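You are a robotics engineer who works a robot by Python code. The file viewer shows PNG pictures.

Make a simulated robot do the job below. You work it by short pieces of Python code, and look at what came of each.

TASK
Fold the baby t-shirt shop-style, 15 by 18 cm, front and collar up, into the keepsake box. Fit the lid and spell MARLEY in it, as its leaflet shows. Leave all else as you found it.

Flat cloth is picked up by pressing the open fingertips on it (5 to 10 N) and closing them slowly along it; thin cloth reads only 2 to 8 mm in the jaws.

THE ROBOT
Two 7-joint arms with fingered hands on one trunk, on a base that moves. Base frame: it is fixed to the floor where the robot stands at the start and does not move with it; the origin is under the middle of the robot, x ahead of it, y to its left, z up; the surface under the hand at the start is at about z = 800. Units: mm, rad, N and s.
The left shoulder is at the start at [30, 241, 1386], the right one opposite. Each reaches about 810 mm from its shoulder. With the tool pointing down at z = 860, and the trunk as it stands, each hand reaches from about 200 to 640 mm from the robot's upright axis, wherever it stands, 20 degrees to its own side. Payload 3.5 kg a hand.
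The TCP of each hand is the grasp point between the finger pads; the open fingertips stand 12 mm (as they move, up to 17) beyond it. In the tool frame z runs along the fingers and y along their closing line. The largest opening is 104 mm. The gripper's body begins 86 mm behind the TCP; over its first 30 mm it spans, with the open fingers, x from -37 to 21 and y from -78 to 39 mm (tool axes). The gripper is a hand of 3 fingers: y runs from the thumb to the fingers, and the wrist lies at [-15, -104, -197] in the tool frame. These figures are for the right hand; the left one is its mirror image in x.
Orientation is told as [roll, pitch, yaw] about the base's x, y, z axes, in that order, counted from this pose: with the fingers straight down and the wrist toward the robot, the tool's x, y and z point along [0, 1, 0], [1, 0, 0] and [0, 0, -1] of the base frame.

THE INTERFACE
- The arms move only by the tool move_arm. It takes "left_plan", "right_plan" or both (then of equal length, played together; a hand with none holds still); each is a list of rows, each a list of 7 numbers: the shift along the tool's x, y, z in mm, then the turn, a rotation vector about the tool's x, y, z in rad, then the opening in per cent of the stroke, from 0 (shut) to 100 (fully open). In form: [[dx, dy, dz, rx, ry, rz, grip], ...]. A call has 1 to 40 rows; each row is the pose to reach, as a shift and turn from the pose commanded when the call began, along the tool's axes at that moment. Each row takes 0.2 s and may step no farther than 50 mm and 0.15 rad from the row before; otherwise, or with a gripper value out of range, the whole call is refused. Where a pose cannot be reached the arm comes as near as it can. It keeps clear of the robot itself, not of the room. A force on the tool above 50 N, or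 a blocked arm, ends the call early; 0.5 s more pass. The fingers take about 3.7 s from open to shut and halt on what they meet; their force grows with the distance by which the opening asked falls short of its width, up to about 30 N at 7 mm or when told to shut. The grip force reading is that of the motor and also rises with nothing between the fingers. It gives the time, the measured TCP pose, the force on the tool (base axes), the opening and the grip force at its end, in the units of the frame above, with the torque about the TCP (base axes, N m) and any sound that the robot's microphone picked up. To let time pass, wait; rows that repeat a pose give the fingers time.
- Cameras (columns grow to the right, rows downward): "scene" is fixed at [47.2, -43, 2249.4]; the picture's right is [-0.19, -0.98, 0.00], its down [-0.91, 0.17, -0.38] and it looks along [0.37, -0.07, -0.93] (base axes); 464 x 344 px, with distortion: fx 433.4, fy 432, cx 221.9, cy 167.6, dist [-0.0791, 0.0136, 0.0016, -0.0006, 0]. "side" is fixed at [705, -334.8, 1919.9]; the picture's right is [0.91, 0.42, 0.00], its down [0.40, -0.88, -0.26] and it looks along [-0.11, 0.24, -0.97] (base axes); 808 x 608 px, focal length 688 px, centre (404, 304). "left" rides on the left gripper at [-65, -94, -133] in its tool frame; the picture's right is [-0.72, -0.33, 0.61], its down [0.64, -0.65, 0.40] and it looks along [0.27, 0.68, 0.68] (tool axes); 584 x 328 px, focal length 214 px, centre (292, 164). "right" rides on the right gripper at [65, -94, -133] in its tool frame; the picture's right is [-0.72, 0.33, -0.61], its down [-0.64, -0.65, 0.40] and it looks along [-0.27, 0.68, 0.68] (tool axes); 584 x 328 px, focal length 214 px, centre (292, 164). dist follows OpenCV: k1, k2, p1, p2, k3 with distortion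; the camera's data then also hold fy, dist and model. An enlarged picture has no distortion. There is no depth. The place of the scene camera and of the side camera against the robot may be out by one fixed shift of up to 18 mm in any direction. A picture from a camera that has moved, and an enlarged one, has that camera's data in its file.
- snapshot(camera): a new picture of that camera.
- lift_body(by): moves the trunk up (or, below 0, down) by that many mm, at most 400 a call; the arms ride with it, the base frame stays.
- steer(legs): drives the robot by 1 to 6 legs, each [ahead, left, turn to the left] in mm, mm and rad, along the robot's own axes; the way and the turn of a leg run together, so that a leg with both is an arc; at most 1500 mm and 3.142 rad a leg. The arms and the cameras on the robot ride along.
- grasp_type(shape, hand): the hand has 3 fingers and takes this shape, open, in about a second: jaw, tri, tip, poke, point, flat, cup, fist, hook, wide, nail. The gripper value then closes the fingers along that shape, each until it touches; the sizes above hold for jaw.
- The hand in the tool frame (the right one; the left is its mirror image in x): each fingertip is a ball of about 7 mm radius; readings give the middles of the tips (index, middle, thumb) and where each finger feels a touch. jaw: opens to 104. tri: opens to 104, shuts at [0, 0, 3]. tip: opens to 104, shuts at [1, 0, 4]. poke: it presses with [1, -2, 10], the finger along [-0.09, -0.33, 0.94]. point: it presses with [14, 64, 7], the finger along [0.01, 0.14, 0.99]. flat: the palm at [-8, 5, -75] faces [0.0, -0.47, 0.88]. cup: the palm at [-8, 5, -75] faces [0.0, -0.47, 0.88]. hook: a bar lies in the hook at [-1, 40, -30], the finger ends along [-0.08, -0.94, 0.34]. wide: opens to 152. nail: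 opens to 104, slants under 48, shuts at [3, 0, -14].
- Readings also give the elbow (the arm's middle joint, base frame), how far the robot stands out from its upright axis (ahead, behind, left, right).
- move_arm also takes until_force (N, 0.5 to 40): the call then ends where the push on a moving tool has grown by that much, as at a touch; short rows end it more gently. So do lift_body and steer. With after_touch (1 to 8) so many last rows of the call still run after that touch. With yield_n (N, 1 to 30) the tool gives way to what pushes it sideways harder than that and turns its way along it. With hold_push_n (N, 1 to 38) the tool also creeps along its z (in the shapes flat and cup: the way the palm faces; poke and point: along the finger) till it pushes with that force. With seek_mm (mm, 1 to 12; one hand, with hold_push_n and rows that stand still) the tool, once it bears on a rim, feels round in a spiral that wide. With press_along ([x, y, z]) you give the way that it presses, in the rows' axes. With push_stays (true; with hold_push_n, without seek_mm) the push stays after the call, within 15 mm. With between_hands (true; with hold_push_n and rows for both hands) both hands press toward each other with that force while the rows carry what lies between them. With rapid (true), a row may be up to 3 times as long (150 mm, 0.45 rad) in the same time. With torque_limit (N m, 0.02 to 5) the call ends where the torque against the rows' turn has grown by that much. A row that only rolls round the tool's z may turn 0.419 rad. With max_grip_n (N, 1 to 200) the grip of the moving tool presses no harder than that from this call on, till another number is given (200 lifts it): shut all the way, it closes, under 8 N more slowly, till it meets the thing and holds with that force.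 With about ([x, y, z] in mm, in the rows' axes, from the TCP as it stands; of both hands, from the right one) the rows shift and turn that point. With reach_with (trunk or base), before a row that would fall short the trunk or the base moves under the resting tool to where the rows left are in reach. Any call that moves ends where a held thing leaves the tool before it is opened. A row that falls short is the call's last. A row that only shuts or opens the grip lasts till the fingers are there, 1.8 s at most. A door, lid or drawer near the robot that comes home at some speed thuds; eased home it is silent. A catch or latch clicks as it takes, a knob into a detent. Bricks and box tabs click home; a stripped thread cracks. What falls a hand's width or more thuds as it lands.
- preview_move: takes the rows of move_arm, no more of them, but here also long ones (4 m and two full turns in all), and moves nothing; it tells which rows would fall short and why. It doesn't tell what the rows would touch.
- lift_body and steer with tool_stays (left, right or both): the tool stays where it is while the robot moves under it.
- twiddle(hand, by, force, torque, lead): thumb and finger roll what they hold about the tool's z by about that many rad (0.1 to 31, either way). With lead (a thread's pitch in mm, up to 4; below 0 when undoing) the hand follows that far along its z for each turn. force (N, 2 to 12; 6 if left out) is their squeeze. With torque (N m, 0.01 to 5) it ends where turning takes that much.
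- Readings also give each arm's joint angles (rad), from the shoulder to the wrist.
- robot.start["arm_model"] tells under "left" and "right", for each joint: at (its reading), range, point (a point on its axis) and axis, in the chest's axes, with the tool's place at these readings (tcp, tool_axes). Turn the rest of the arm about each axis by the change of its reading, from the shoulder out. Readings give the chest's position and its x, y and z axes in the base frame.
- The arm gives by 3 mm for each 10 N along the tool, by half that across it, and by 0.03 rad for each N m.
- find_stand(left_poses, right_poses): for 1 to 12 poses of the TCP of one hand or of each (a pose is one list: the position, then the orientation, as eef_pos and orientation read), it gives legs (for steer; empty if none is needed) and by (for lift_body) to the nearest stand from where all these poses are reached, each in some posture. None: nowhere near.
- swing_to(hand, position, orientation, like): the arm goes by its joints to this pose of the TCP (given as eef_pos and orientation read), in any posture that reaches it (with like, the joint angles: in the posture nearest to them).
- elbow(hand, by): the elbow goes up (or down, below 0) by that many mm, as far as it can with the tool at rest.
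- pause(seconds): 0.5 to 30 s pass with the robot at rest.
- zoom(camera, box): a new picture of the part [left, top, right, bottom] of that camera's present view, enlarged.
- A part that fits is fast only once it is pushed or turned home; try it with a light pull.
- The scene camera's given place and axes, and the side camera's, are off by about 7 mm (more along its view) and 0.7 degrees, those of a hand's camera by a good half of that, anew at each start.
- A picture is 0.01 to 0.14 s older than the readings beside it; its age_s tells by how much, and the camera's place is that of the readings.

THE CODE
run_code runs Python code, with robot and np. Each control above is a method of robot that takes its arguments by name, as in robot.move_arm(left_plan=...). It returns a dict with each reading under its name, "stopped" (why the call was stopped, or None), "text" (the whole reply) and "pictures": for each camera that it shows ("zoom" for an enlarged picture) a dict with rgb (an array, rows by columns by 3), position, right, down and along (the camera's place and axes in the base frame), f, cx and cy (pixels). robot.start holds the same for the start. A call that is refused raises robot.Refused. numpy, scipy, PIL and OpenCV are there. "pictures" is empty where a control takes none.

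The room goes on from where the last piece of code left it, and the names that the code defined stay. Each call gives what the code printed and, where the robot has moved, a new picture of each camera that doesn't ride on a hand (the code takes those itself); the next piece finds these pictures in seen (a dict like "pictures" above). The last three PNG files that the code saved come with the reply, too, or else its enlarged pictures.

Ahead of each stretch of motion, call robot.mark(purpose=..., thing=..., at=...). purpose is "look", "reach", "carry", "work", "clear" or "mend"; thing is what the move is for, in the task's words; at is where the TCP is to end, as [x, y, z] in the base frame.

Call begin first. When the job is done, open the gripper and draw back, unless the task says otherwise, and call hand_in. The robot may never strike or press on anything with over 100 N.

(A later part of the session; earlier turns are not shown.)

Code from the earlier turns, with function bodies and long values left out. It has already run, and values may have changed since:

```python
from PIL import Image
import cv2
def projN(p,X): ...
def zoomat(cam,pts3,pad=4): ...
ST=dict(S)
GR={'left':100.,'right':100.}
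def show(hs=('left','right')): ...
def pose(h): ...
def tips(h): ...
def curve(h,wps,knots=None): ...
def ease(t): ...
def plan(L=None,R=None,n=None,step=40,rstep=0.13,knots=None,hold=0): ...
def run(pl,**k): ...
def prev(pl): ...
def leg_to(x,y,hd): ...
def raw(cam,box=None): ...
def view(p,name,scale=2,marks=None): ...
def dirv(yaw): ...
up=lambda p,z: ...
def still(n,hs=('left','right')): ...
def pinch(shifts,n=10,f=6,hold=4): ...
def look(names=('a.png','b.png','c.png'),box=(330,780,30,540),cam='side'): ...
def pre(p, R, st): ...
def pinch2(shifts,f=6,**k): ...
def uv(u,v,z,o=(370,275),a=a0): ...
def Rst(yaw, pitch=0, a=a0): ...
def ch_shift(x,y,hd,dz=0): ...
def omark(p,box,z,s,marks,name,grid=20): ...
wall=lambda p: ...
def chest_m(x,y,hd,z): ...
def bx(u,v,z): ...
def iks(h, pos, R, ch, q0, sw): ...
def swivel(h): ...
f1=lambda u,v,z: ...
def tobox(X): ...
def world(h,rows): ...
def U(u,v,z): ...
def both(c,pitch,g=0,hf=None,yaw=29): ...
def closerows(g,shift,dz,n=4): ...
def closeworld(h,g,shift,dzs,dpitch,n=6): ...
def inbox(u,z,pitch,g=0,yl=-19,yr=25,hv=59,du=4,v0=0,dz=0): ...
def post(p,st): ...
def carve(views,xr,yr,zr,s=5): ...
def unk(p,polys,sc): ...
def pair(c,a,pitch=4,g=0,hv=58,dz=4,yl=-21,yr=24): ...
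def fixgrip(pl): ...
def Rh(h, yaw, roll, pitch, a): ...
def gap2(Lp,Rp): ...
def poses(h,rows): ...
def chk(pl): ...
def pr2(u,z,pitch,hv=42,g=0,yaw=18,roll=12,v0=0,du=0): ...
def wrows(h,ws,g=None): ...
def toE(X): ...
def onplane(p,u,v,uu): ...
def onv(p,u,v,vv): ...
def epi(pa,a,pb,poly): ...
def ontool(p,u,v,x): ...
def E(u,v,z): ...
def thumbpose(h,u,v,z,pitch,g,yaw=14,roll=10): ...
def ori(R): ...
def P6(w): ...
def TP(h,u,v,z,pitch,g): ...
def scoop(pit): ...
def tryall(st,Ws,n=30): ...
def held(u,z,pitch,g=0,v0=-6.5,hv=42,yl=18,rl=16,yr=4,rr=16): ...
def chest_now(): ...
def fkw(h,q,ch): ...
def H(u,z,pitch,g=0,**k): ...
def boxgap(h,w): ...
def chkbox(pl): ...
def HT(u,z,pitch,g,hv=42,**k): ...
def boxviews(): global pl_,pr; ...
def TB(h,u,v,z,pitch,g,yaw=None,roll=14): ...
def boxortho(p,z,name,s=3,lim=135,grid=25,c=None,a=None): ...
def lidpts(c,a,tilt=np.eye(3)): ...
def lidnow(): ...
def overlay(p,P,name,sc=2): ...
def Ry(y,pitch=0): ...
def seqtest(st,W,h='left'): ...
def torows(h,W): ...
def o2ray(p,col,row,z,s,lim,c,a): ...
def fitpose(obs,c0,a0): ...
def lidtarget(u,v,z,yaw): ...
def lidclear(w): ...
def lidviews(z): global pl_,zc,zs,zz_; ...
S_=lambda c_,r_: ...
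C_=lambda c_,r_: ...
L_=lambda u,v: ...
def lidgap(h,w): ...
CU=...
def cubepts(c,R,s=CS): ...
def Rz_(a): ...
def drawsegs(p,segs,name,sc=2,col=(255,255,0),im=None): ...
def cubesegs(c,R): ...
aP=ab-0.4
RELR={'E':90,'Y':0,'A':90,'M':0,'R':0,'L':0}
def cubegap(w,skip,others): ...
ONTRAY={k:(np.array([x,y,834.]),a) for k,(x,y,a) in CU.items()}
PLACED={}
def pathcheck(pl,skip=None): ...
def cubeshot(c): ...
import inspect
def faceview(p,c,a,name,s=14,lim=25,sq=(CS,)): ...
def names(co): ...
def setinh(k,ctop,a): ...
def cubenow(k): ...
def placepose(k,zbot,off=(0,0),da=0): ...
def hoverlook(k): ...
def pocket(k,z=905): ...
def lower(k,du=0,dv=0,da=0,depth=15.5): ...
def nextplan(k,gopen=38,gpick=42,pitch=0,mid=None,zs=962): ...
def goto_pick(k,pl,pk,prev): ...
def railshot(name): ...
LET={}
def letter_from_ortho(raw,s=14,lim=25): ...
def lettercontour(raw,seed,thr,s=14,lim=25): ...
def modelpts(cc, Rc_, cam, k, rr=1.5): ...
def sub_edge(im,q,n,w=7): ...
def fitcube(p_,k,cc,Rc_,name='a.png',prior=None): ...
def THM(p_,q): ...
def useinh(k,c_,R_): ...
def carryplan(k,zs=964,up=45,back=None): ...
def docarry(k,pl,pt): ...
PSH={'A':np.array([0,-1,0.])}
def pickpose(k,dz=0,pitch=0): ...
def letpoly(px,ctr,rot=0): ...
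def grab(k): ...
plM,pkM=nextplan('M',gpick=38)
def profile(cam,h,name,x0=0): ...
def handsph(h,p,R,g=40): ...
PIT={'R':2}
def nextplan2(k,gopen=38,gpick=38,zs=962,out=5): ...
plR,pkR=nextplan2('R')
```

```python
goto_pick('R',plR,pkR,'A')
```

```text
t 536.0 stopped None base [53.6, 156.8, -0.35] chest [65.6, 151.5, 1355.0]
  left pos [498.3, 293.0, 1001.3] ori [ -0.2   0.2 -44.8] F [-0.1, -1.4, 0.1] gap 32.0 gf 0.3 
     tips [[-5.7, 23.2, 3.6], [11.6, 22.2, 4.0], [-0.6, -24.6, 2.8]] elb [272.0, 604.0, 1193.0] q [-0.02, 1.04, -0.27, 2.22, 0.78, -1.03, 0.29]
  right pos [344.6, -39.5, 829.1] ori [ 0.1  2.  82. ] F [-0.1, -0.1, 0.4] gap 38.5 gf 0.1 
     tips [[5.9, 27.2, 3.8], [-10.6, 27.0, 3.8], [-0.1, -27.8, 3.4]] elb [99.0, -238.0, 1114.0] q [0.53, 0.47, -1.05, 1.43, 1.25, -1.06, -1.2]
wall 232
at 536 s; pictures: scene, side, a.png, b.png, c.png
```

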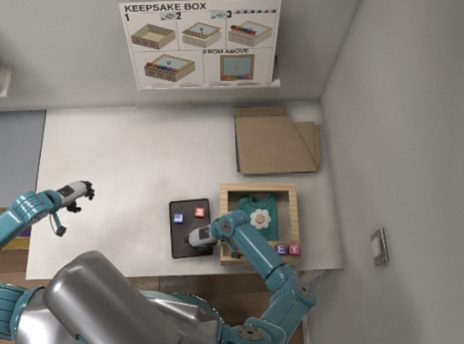

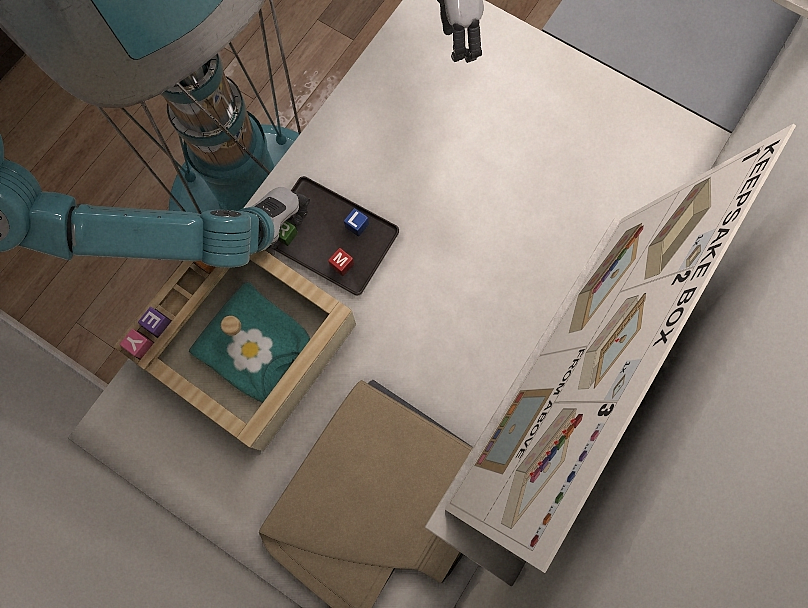

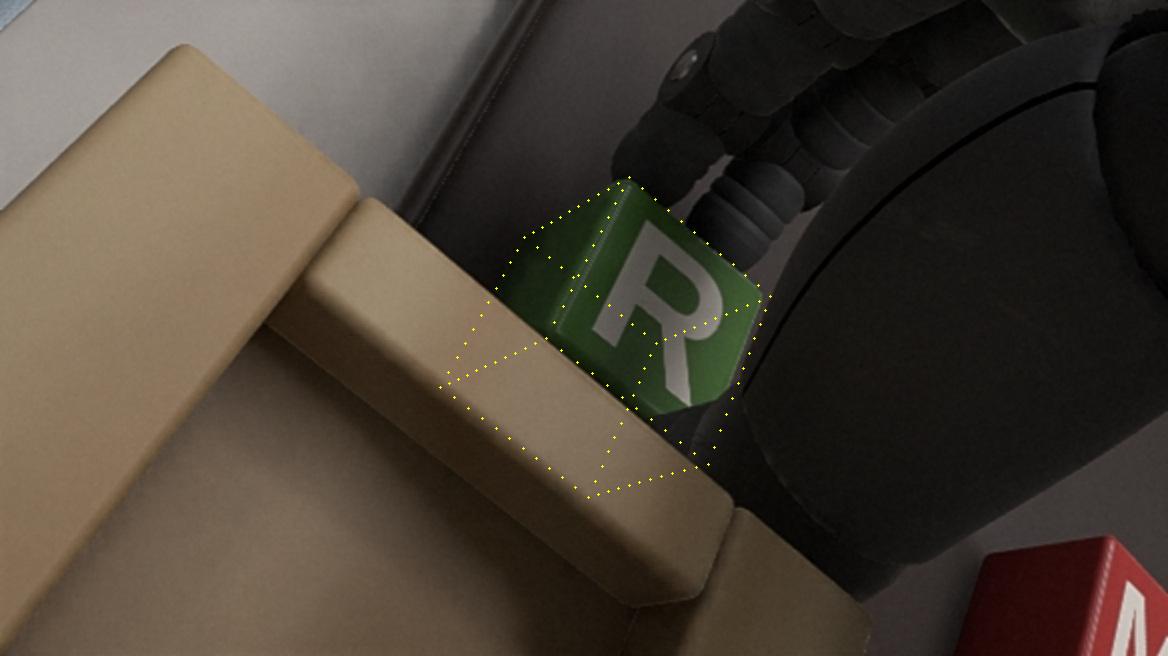

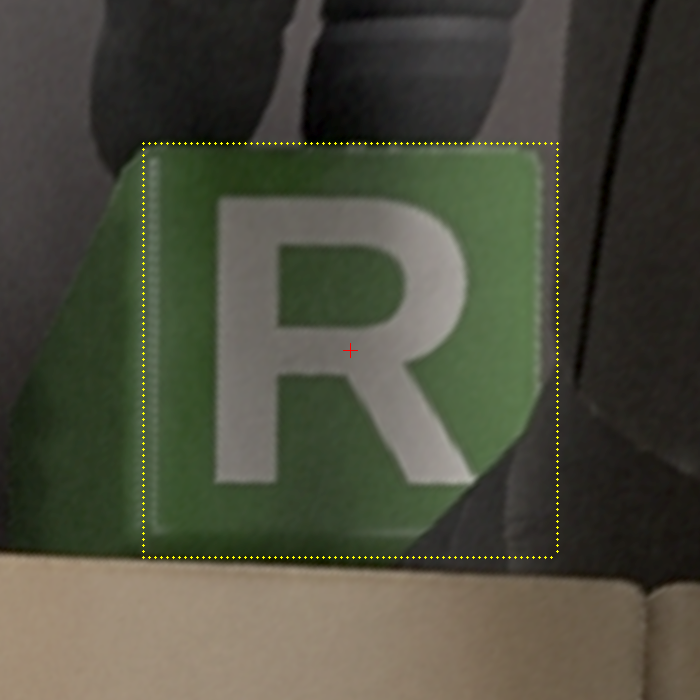

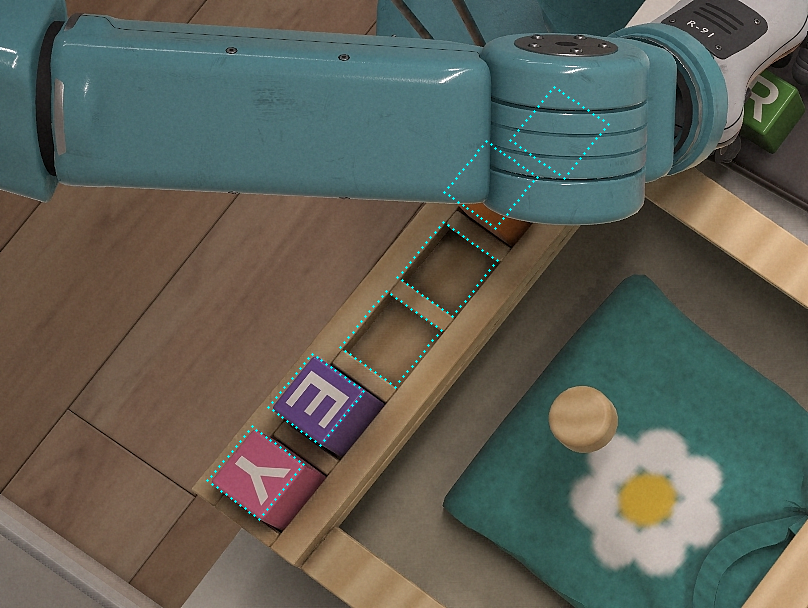

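```python
LET['R']=[letpoly([(218,197),(375,198),(422,208),(456,239),(467,281),(456,325),(430,351),(402,362),(478,483),(407,483),(346,375),(278,374),(276,483),(215,482)],(347,340),-0.4),letpoly([(280,244),(365,245),(395,257),(406,285),(395,314),(368,327),(279,326)],(347,340),-0.4)]
robot.mark(purpose='carry',thing='letter cube R',at=[float(x) for x in pocket('R',920)])
r=run({'right_plan':[[0,0,0,0,0,0,0]]*2},max_grip_n=12); show(); print(ST.get('right_touch'))
ccR=np.array([346.7,-40,834.5]); pp=cubeshot(ccR); faceview(pp,ccR,82.2,'a.png');
```

```text
t 537.4 stopped None base [53.6, 156.8, -0.35] chest [65.6, 151.5, 1355.0]
  left pos [498.3, 293.0, 1001.3] ori [ -0.2   0.2 -44.8] F [-0.2, -1.7, 0.2] gap 32.0 gf 0.0 
     tips [[-5.7, 23.2, 3.6], [11.6, 22.2, 4.0], [-0.6, -24.6, 2.8]] elb [272.0, 604.0, 1193.0] q [-0.02, 1.04, -0.27, 2.22, 0.78, -1.03, 0.29]
  right pos [344.7, -39.6, 829.3] ori [ 0.1  2.1 82. ] F [0.2, -0.2, 0.3] gap 25.2 gf 11.5 
     tips [[6.0, 19.0, 4.1], [-11.1, 17.8, 3.4], [-0.1, -20.9, 2.6]] elb [99.0, -238.0, 1114.0] q [0.53, 0.47, -1.05, 1.43, 1.25, -1.06, -1.2]
[[6.1, 14.6, 3.7], [-11.4, 12.7, 3.9], [0.5, -15.4, 3.3]]
at 537 s; pictures: scene, side, a.png
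```

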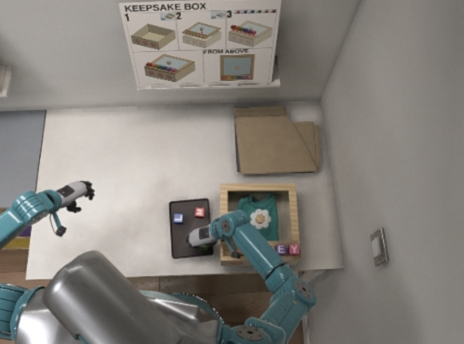

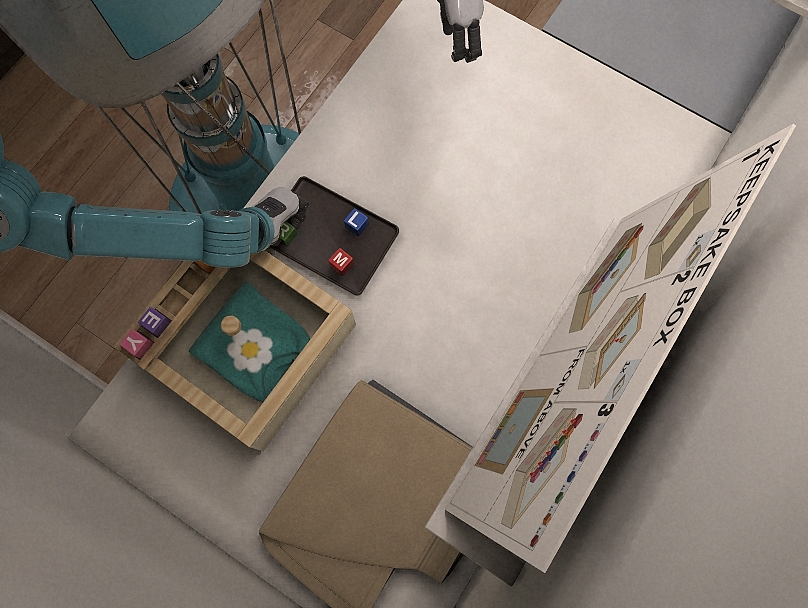

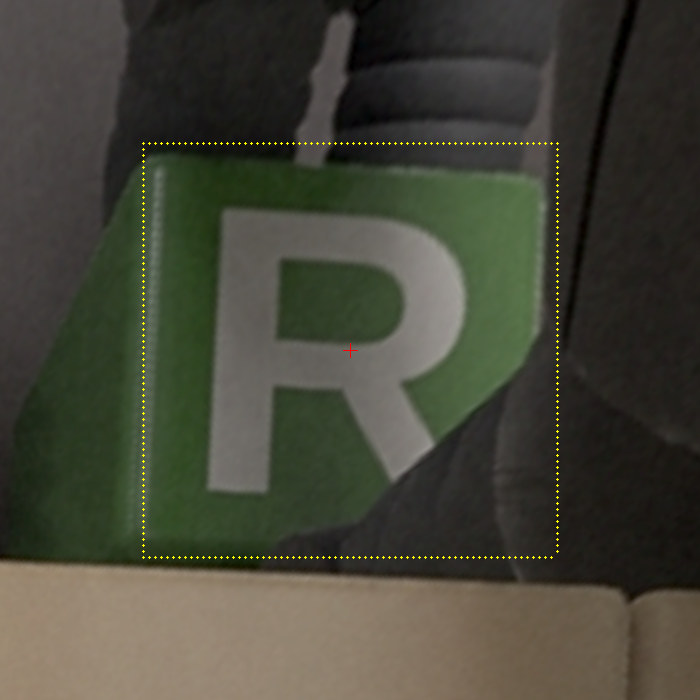

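```python
setinh('R',ccR-0.5*dirv(82.2)+0.4*dirv(172.2),79.0)
plc,ptc=carryplan('R',zs=970,up=85)
for w_ in poses('right',plc['right_plan']): print(w_[0].round(0),np.degrees(ori(w_[1])).round(0),round(w_[2]),lidgap('right',w_))
```

```text
in hand [-1.6 -0.8 -5.2] rel 3.0
n 22 cubes {'M': np.float64(80.0), 'L': np.float64(65.4), 'E': np.float64(51.4), 'Y': np.float64(91.5), 'A': np.float64(11.5)} box 10
every row is in reach
carried gaps (box,cubes) [(36, 75), (36, 75), (36, 76), (36, 83), (36, 90), (35, 89), (30, 83), (28, 75), (28, 67), (31, 56), (36, 44), (40, 33), (42, 24), (42, 21), (42, 20), (41, 19), (40, 18), (38, 17), (37, 15), (32, 10), (18, 2), (6, 4)]
place sw 15 [ -73. -110. 1062.] wall 332 288 0.0 [-0.3  0.2  0.1  2.2  0.3 -1.3 -0.2]
place sw 30 [ -90. -170. 1079.] wall 270 288 0.0 [-0.3  0.4 -0.1  2.2  0.3 -1.3  0.1]
place sw 45 [ -93. -228. 1107.] wall 212 288 0.0 [-0.2  0.6 -0.2  2.2  0.3 -1.2  0.3]
place sw 60 [ -83. -281. 1143.] wall 162 288 0.0 [-0.1  0.8 -0.4  2.2  0.3 -1.1  0.6]
place sw 75 [ -60. -325. 1185.] wall 122 288 0.0 [ 0.1  1.  -0.7  2.2  0.3 -1.   0.8]
[345. -40. 842.] [ 0.  2. 82.] 0 10
[345. -40. 858.] [ 0.  2. 82.] 0 10
[345. -40. 876.] [ 0.  2. 82.] 0 14
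[345. -40. 894.] [ 0.  2. 82.] 0 20
[345. -40. 912.] [ 0.  2. 82.] 0 26
[344. -41. 926.] [ 0.  2. 77.] 0 33
[342. -46. 938.] [-0.  1. 71.] 0 36
[339. -53. 947.] [-0.  0. 65.] 0 40
[336. -61. 954.] [ 0.  0. 58.] 0 42
[331. -71. 961.] [ 0.  0. 51.] 0 46
[326. -84. 966.] [ 0.  0. 44.] 0 52
[321. -97. 970.] [ 0.  0. 36.] 0 53
[ 315. -111.  972.] [ 0.  0. 29.] 0 55
[ 309. -124.  972.] [ 0.  0. 22.] 0 55
[ 303. -139.  972.] [ 0.  1. 16.] 0 55
[ 297. -153.  971.] [ 0.  1. 10.] 0 54
[ 292. -166.  970.] [0. 1. 4.] 0 53
[ 288. -176.  968.] [ 0.  2. -1.] 0 51
[ 285. -183.  967.] [ 0.  2. -6.] 0 49
[ 283. -187.  962.] [ 0.  2. -7.] 0 45
[ 282. -190.  947.] [ 0.  2. -7.] 0 30
[ 281. -191.  935.] [ 0.  2. -7.] 0 18
at 537 s; pictures: scene, side
```

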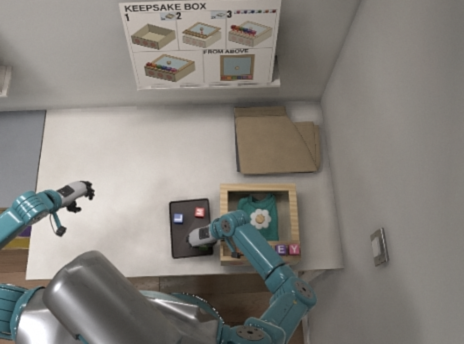

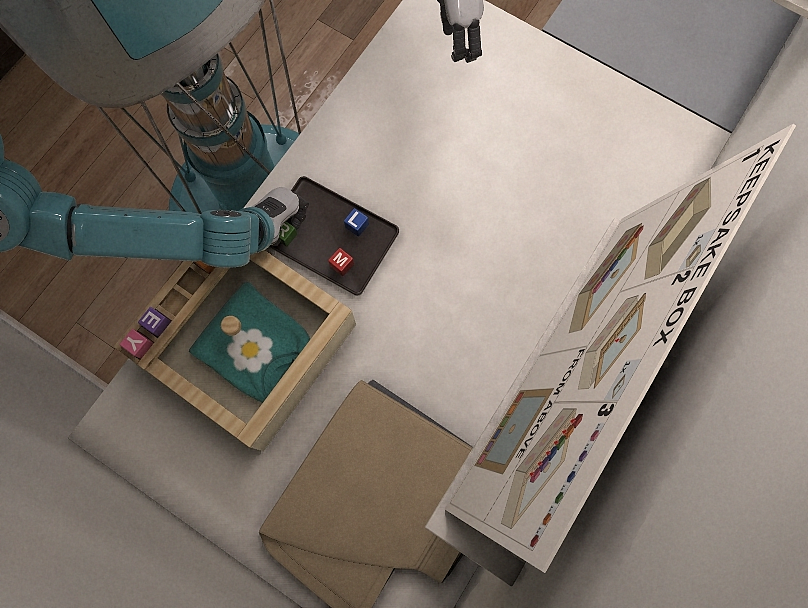

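```python
cR_,RR_,pa,pb=docarry('R',plc,ptc)
```

```text
t 542.3 stopped None base [53.6, 156.8, -0.35] chest [65.6, 151.5, 1355.0]
  left pos [498.3, 293.0, 1001.3] ori [ -0.2   0.2 -44.8] F [-0.3, -1.7, 0.3] gap 32.0 gf 0.0 
     tips [[-5.7, 23.2, 3.6], [11.6, 22.2, 4.0], [-0.6, -24.6, 2.8]] elb [272.0, 604.0, 1193.0] q [-0.02, 1.04, -0.27, 2.22, 0.78, -1.03, 0.29]
  right pos [281.6, -191.3, 935.3] ori [ 0.1  1.9 -7.2] F [0.1, 0.0, 0.7] gap 23.8 gf 12.0 
     tips [[5.9, 18.0, 3.9], [-10.4, 17.6, 3.3], [0.0, -21.3, 3.1]] elb [-78.0, -294.0, 1154.0] q [-0.1, 0.9, -0.47, 2.24, 0.33, -1.07, 0.64]
wall 150
cube top [ 273.8 -186.   950.8] yaw,pitch,roll [-9.6  5.4  4.2] n 91 med res 0.82
model [ 280.8 -192.8  940.5]
at 542 s; pictures: scene, side, a.png, c.png, b.png
```

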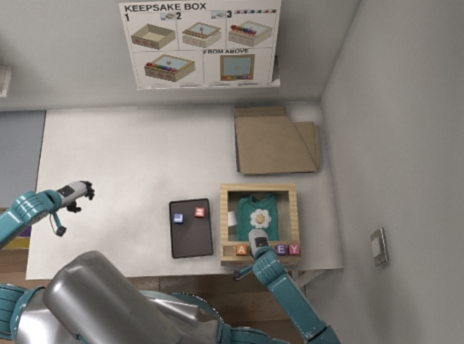

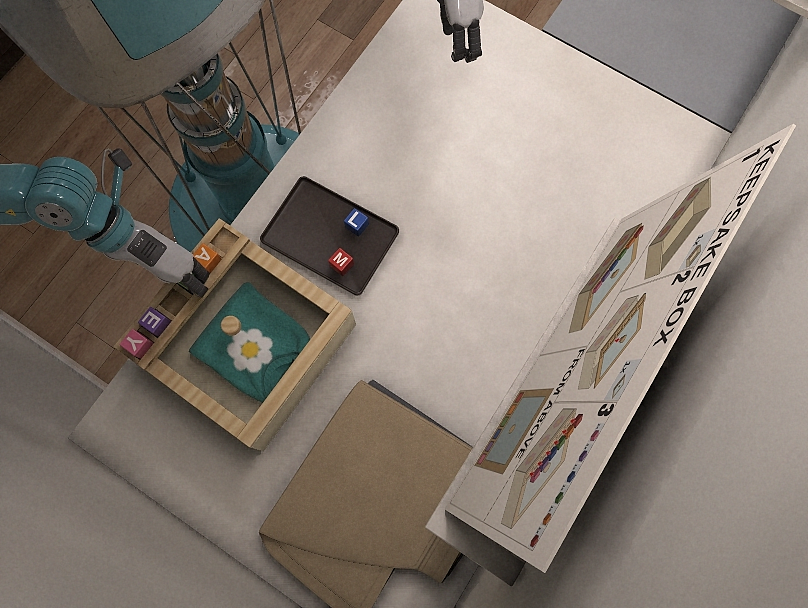

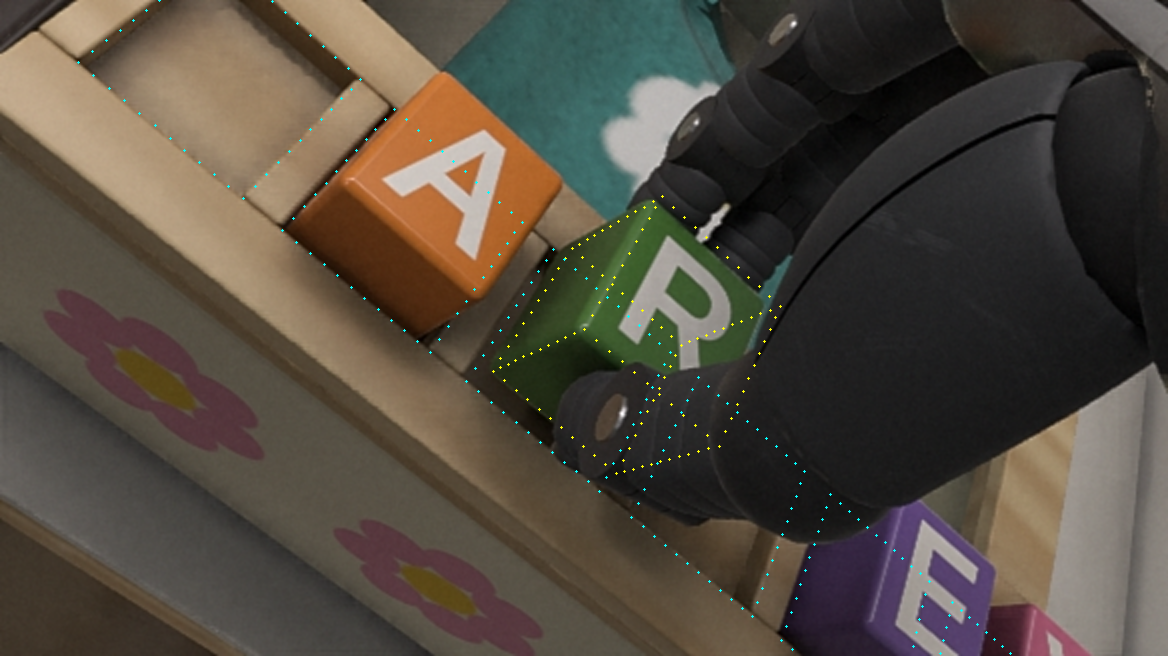

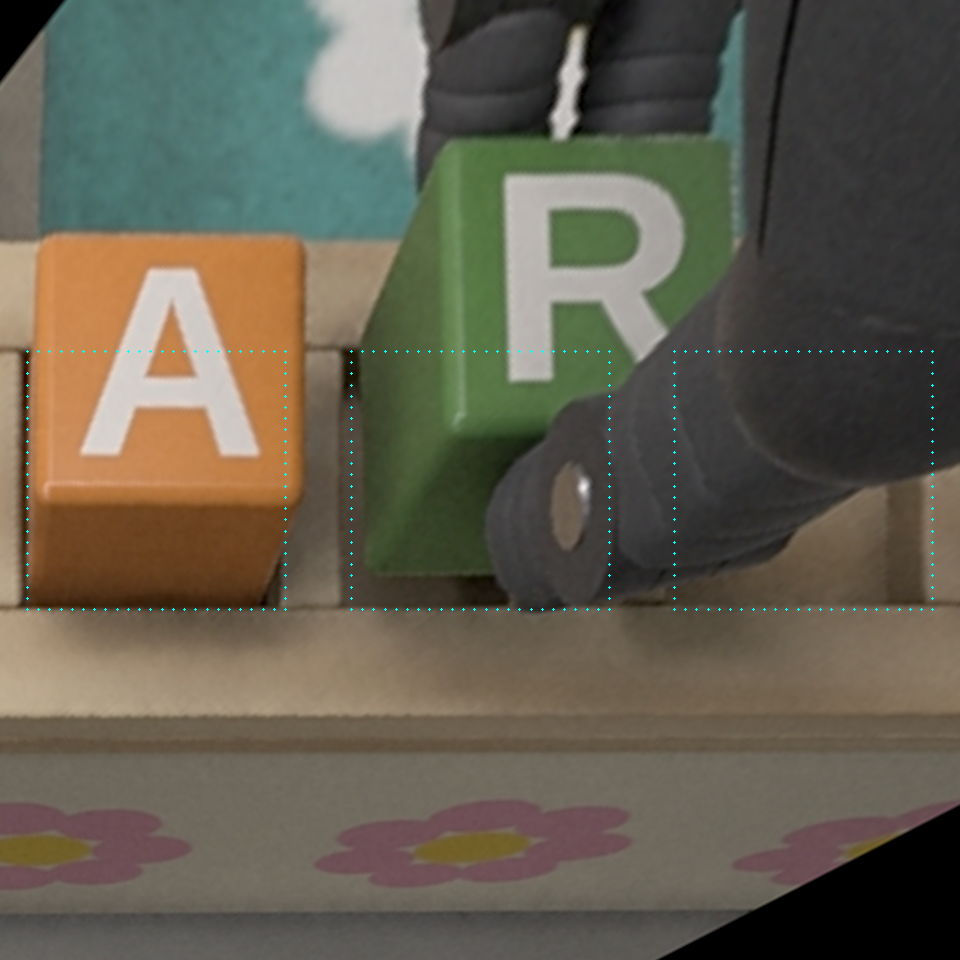

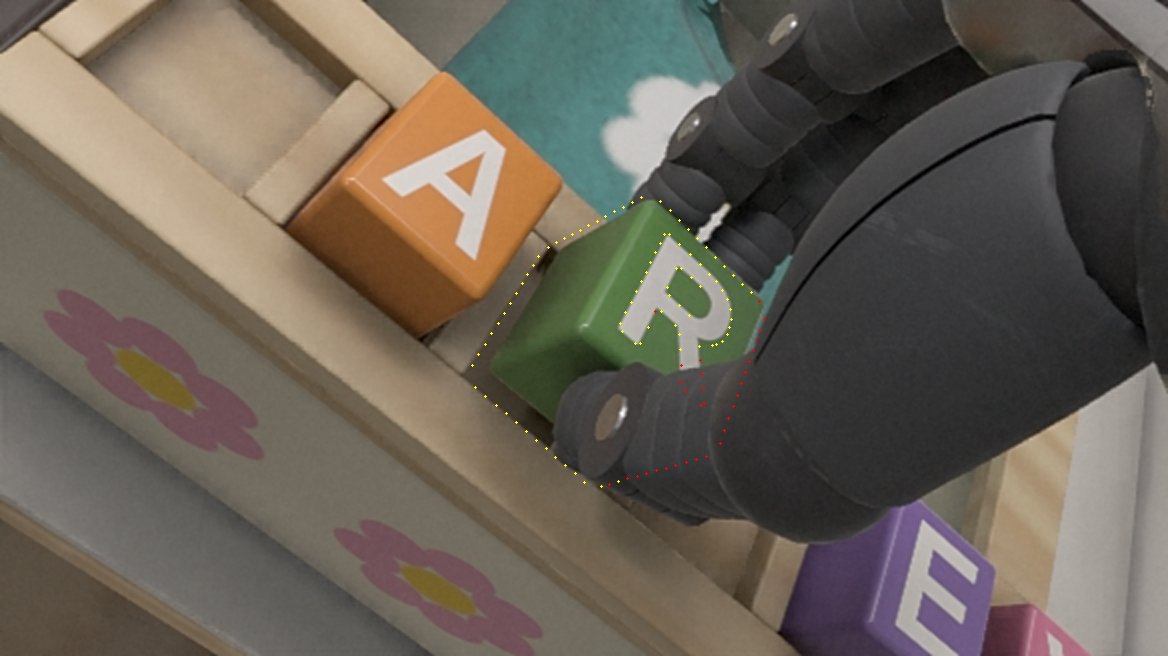

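```python
src=inspect.getsource(fitcube).replace("    sat=(im.max(2)","    im0=im\n    sat=(im.max(2)").replace("    x=np.zeros(6);","    im=im0/np.maximum(im0.sum(2,keepdims=True),20)*300\n    x=np.zeros(6);").replace("(14,9,6,5)","wins").replace("prior=None","wins=(9,6,4,4)").replace("E_[:,1]>6","E_[:,1]>4")
exec(src)
cR_,RR_=fitcube(pa,'R',*cubenow('R'),name='b.png'); print(cubenow('R')[0], pocket('R',940))
```

```text
cube top [ 278.9 -190.3  942.9] yaw,pitch,roll [-9.6 -0.1  0.4] n 82 med res 0.42
[ 280.8 -192.8  940.5] [ 280.5 -192.8  940. ]
at 542 s; pictures: b.png
```

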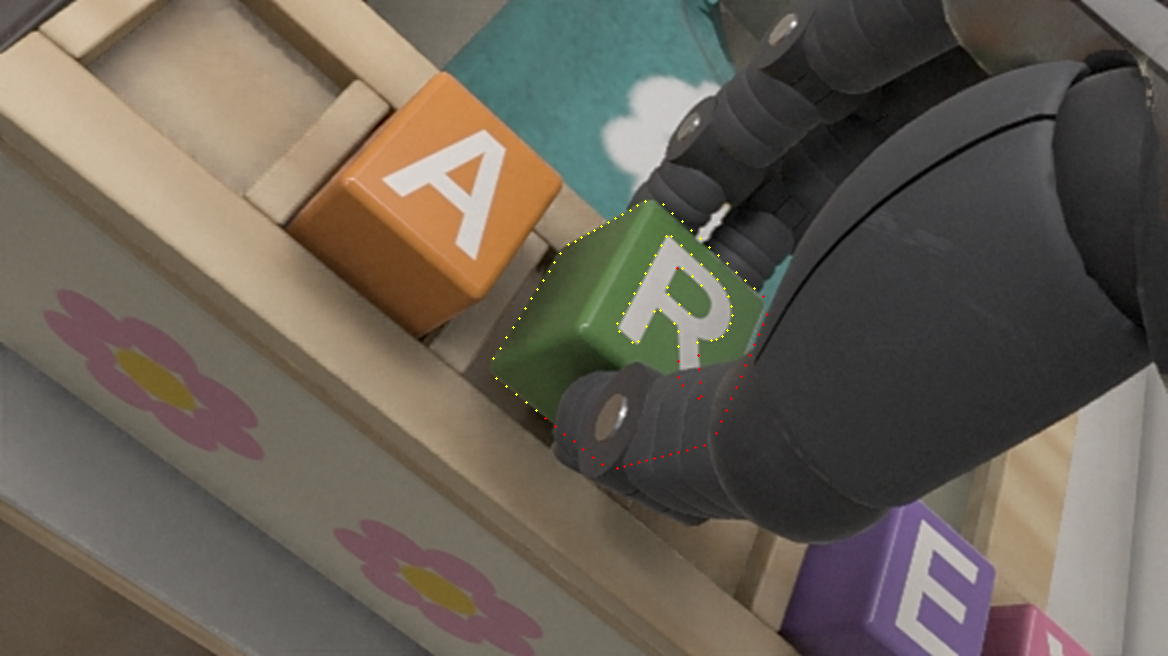

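```python
r=lower('R',du=0.7,dv=0.1,da=-0.5,depth=15)
pa,pb=hoverlook('R')
```

```text
corr [0.4 0.  0.1]
t 544.4 stopped None base [53.6, 156.8, -0.35] chest [65.4, 151.6, 1355.0]
  left pos [498.2, 293.1, 1001.4] ori [ -0.2   0.2 -44.8] F [-0.4, -1.6, 0.2] gap 32.0 gf 0.0 
     tips [[-5.7, 23.2, 3.6], [11.6, 22.2, 4.0], [-0.6, -24.6, 2.8]] elb [272.0, 604.0, 1193.0] q [-0.02, 1.04, -0.27, 2.22, 0.78, -1.03, 0.29]
  right pos [282.4, -191.3, 921.2] ori [ 0.1  2.3 -7.7] F [-1.1, -0.7, 3.5] gap 23.8 gf 12.5 
     tips [[5.9, 18.0, 3.9], [-10.4, 17.6, 3.3], [0.0, -21.3, 3.1]] elb [-77.0, -288.0, 1148.0] q [-0.1, 0.87, -0.48, 2.2, 0.31, -1.05, 0.64]
[]
cube bottom z 896.8
at 544 s; pictures: scene, side, a.png, b.png, c.png
```

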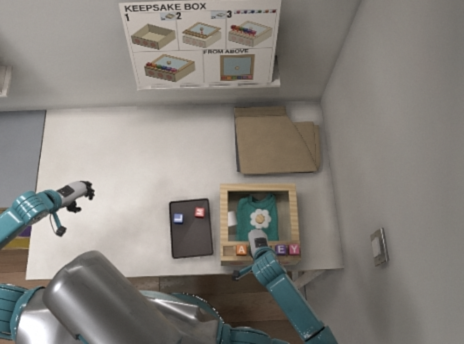

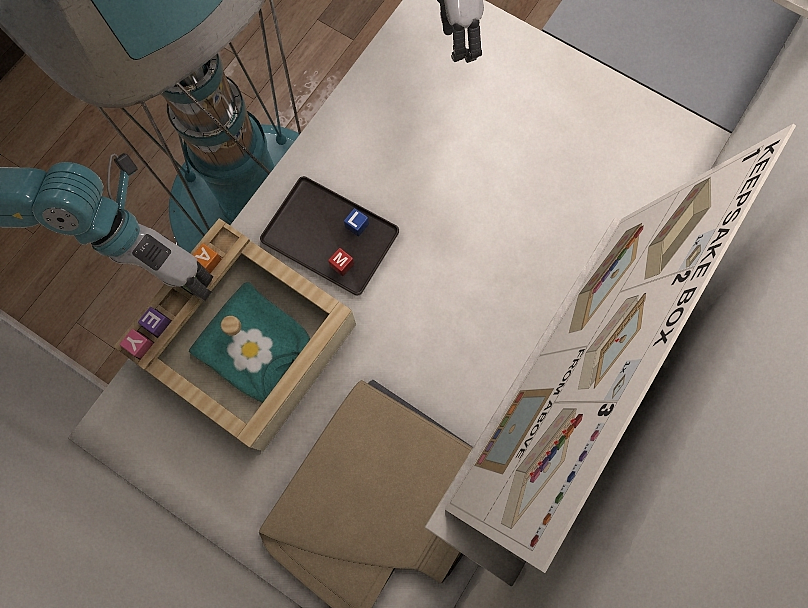

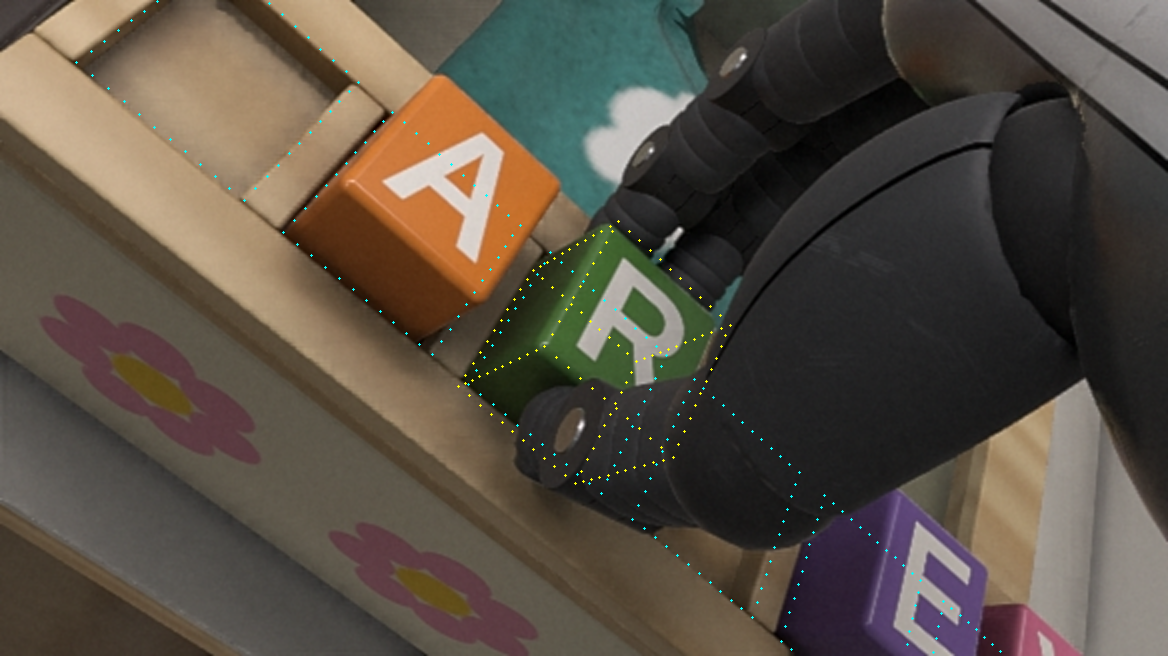

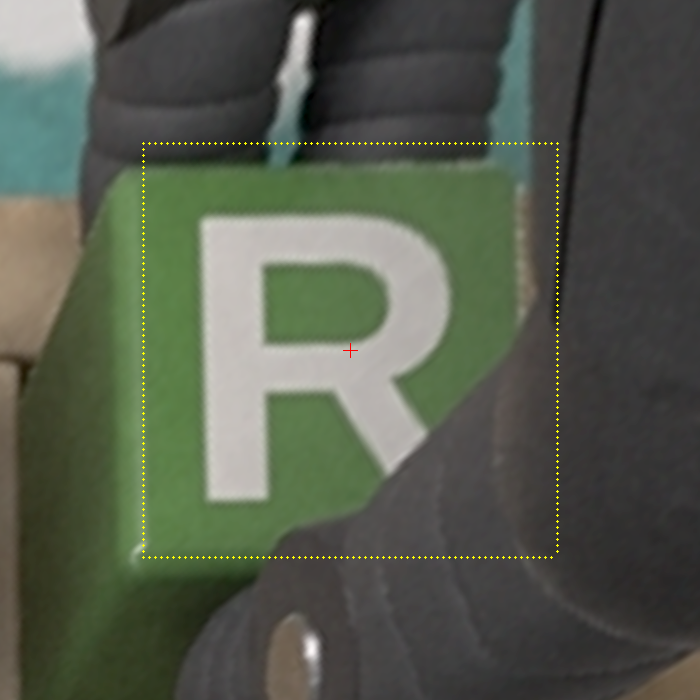

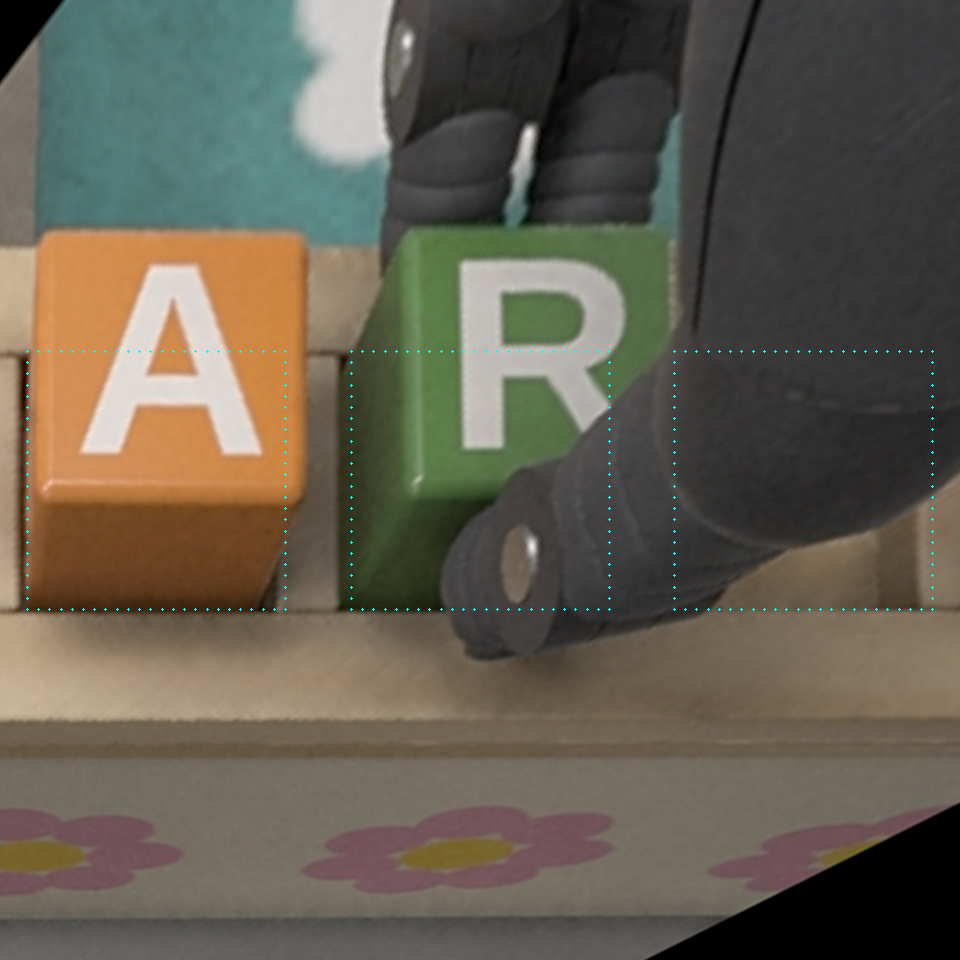

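```python
PLACED['R']=(pocket('R',926.5),aP)
plL,pkL=nextplan('L',gopen=38,gpick=40)
ok=pathcheck(plL,None)
for w_ in poses('right',plL['right_plan']): print(w_[0].round(0),np.degrees(ori(w_[1])).round(0),round(w_[2]),lidgap('right',w_),{k:int(v) for k,v in cubegap(w_,None,{**ONTRAY,**PLACED}).items()})
```

```text
n 22 cubes {'M': np.float64(14.5), 'L': np.float64(6.5), 'E': np.float64(52.9), 'Y': np.float64(92.6), 'A': np.float64(14.5), 'R': np.float64(3.8)} box 4
every row is in reach
[ 282. -191.  921.] [ 0.  2. -8.] 38 4 {'M': 190, 'L': 242, 'E': 52, 'Y': 92, 'A': 14, 'R': 3}
[ 282. -191.  933.] [ 0.  2. -8.] 38 15 {'M': 196, 'L': 247, 'E': 52, 'Y': 92, 'A': 14, 'R': 4}
[ 282. -191.  945.] [ 0.  2. -8.] 38 27 {'M': 203, 'L': 252, 'E': 54, 'Y': 93, 'A': 18, 'R': 12}
[ 288. -184.  956.] [ 0.  1. -4.] 38 39 {'M': 202, 'L': 248, 'E': 68, 'Y': 106, 'A': 25, 'R': 22}
[ 299. -169.  962.] [0. 0. 0.] 38 45 {'M': 190, 'L': 234, 'E': 87, 'Y': 125, 'A': 26, 'R': 27}
[ 310. -155.  962.] [0. 0. 5.] 38 45 {'M': 177, 'L': 218, 'E': 99, 'Y': 137, 'A': 26, 'R': 32}
[ 321. -140.  962.] [ 0.  0. 11.] 38 45 {'M': 163, 'L': 201, 'E': 112, 'Y': 150, 'A': 26, 'R': 41}
[ 334. -123.  962.] [ 0.  0. 18.] 38 45 {'M': 150, 'L': 183, 'E': 126, 'Y': 165, 'A': 27, 'R': 53}
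[ 347. -106.  962.] [ 0.  0. 24.] 39 45 {'M': 138, 'L': 166, 'E': 141, 'Y': 180, 'A': 36, 'R': 68}
[360. -89. 961.] [ 0.  0. 31.] 39 47 {'M': 128, 'L': 151, 'E': 158, 'Y': 197, 'A': 52, 'R': 83}
[374. -71. 961.] [ 0.  0. 39.] 39 47 {'M': 121, 'L': 137, 'E': 175, 'Y': 214, 'A': 68, 'R': 101}
[387. -53. 960.] [ 0.  0. 46.] 40 53 {'M': 118, 'L': 127, 'E': 194, 'Y': 232, 'A': 86, 'R': 119}
[399. -37. 960.] [ 0.  0. 53.] 40 61 {'M': 116, 'L': 119, 'E': 212, 'Y': 246, 'A': 105, 'R': 138}
[411. -21. 959.] [ 0.  0. 60.] 40 72 {'M': 117, 'L': 114, 'E': 231, 'Y': 258, 'A': 123, 'R': 157}
[422.  -6. 957.] [ 0.  0. 67.] 40 83 {'M': 118, 'L': 112, 'E': 236, 'Y': 268, 'A': 141, 'R': 175}
[434.   9. 940.] [ 0.  0. 71.] 40 88 {'M': 100, 'L': 95, 'E': 236, 'Y': 269, 'A': 151, 'R': 175}
[444.  22. 914.] [ 0.  0. 75.] 40 92 {'M': 75, 'L': 69, 'E': 231, 'Y': 266, 'A': 137, 'R': 164}
[447.  27. 890.] [ 0.  0. 79.] 40 94 {'M': 54, 'L': 46, 'E': 222, 'Y': 259, 'A': 122, 'R': 153}
[447.  27. 871.] [ 0.  0. 79.] 40 89 {'M': 38, 'L': 28, 'E': 215, 'Y': 253, 'A': 111, 'R': 143}
[447.  27. 854.] [ 0.  0. 79.] 40 74 {'M': 27, 'L': 14, 'E': 210, 'Y': 249, 'A': 101, 'R': 136}
[447.  27. 840.] [ 0.  0. 79.] 40 62 {'M': 19, 'L': 6, 'E': 207, 'Y': 246, 'A': 95, 'R': 131}
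[447.  27. 830.] [ 0.  0. 79.] 40 54 {'M': 14, 'L': 6, 'E': 205, 'Y': 244, 'A': 91, 'R': 128}
at 544 s; pictures: scene, side
```

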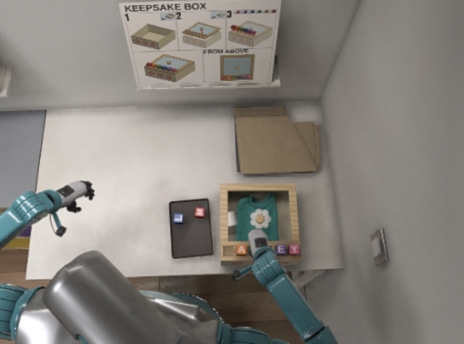

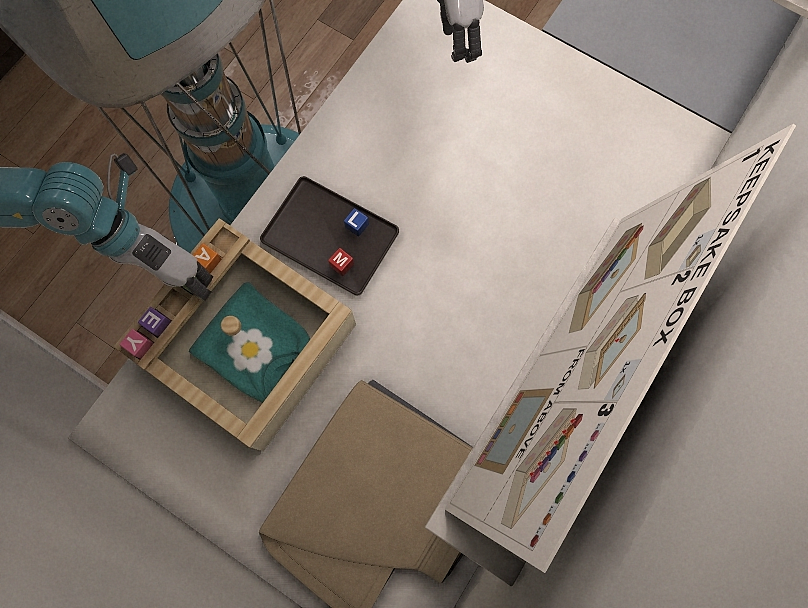

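```python
goto_pick('L',plL,pkL,'R')
```

```text
t 550.1 stopped None base [53.6, 156.8, -0.35] chest [65.5, 151.5, 1355.4]
  left pos [498.3, 293.0, 1001.3] ori [ -0.2   0.2 -44.8] F [-0.1, -1.6, 0.2] gap 32.0 gf 0.0 
     tips [[-5.7, 23.2, 3.6], [11.6, 22.2, 4.0], [-0.6, -24.6, 2.8]] elb [272.0, 604.0, 1193.0] q [-0.02, 1.04, -0.27, 2.22, 0.78, -1.03, 0.29]
  right pos [447.2, 26.3, 830.4] ori [ 0.1 -0.1 78.6] F [0.2, -0.1, 0.5] gap 41.0 gf 0.0 
     tips [[6.7, 27.1, 4.1], [-11.0, 28.3, 3.4], [0.5, -27.9, 3.1]] elb [191.0, -152.0, 1129.0] q [0.72, 0.09, -1.04, 0.89, 1.3, -1.02, -1.3]
wall 331
at 550 s; pictures: scene, side, a.png, b.png, c.png
```

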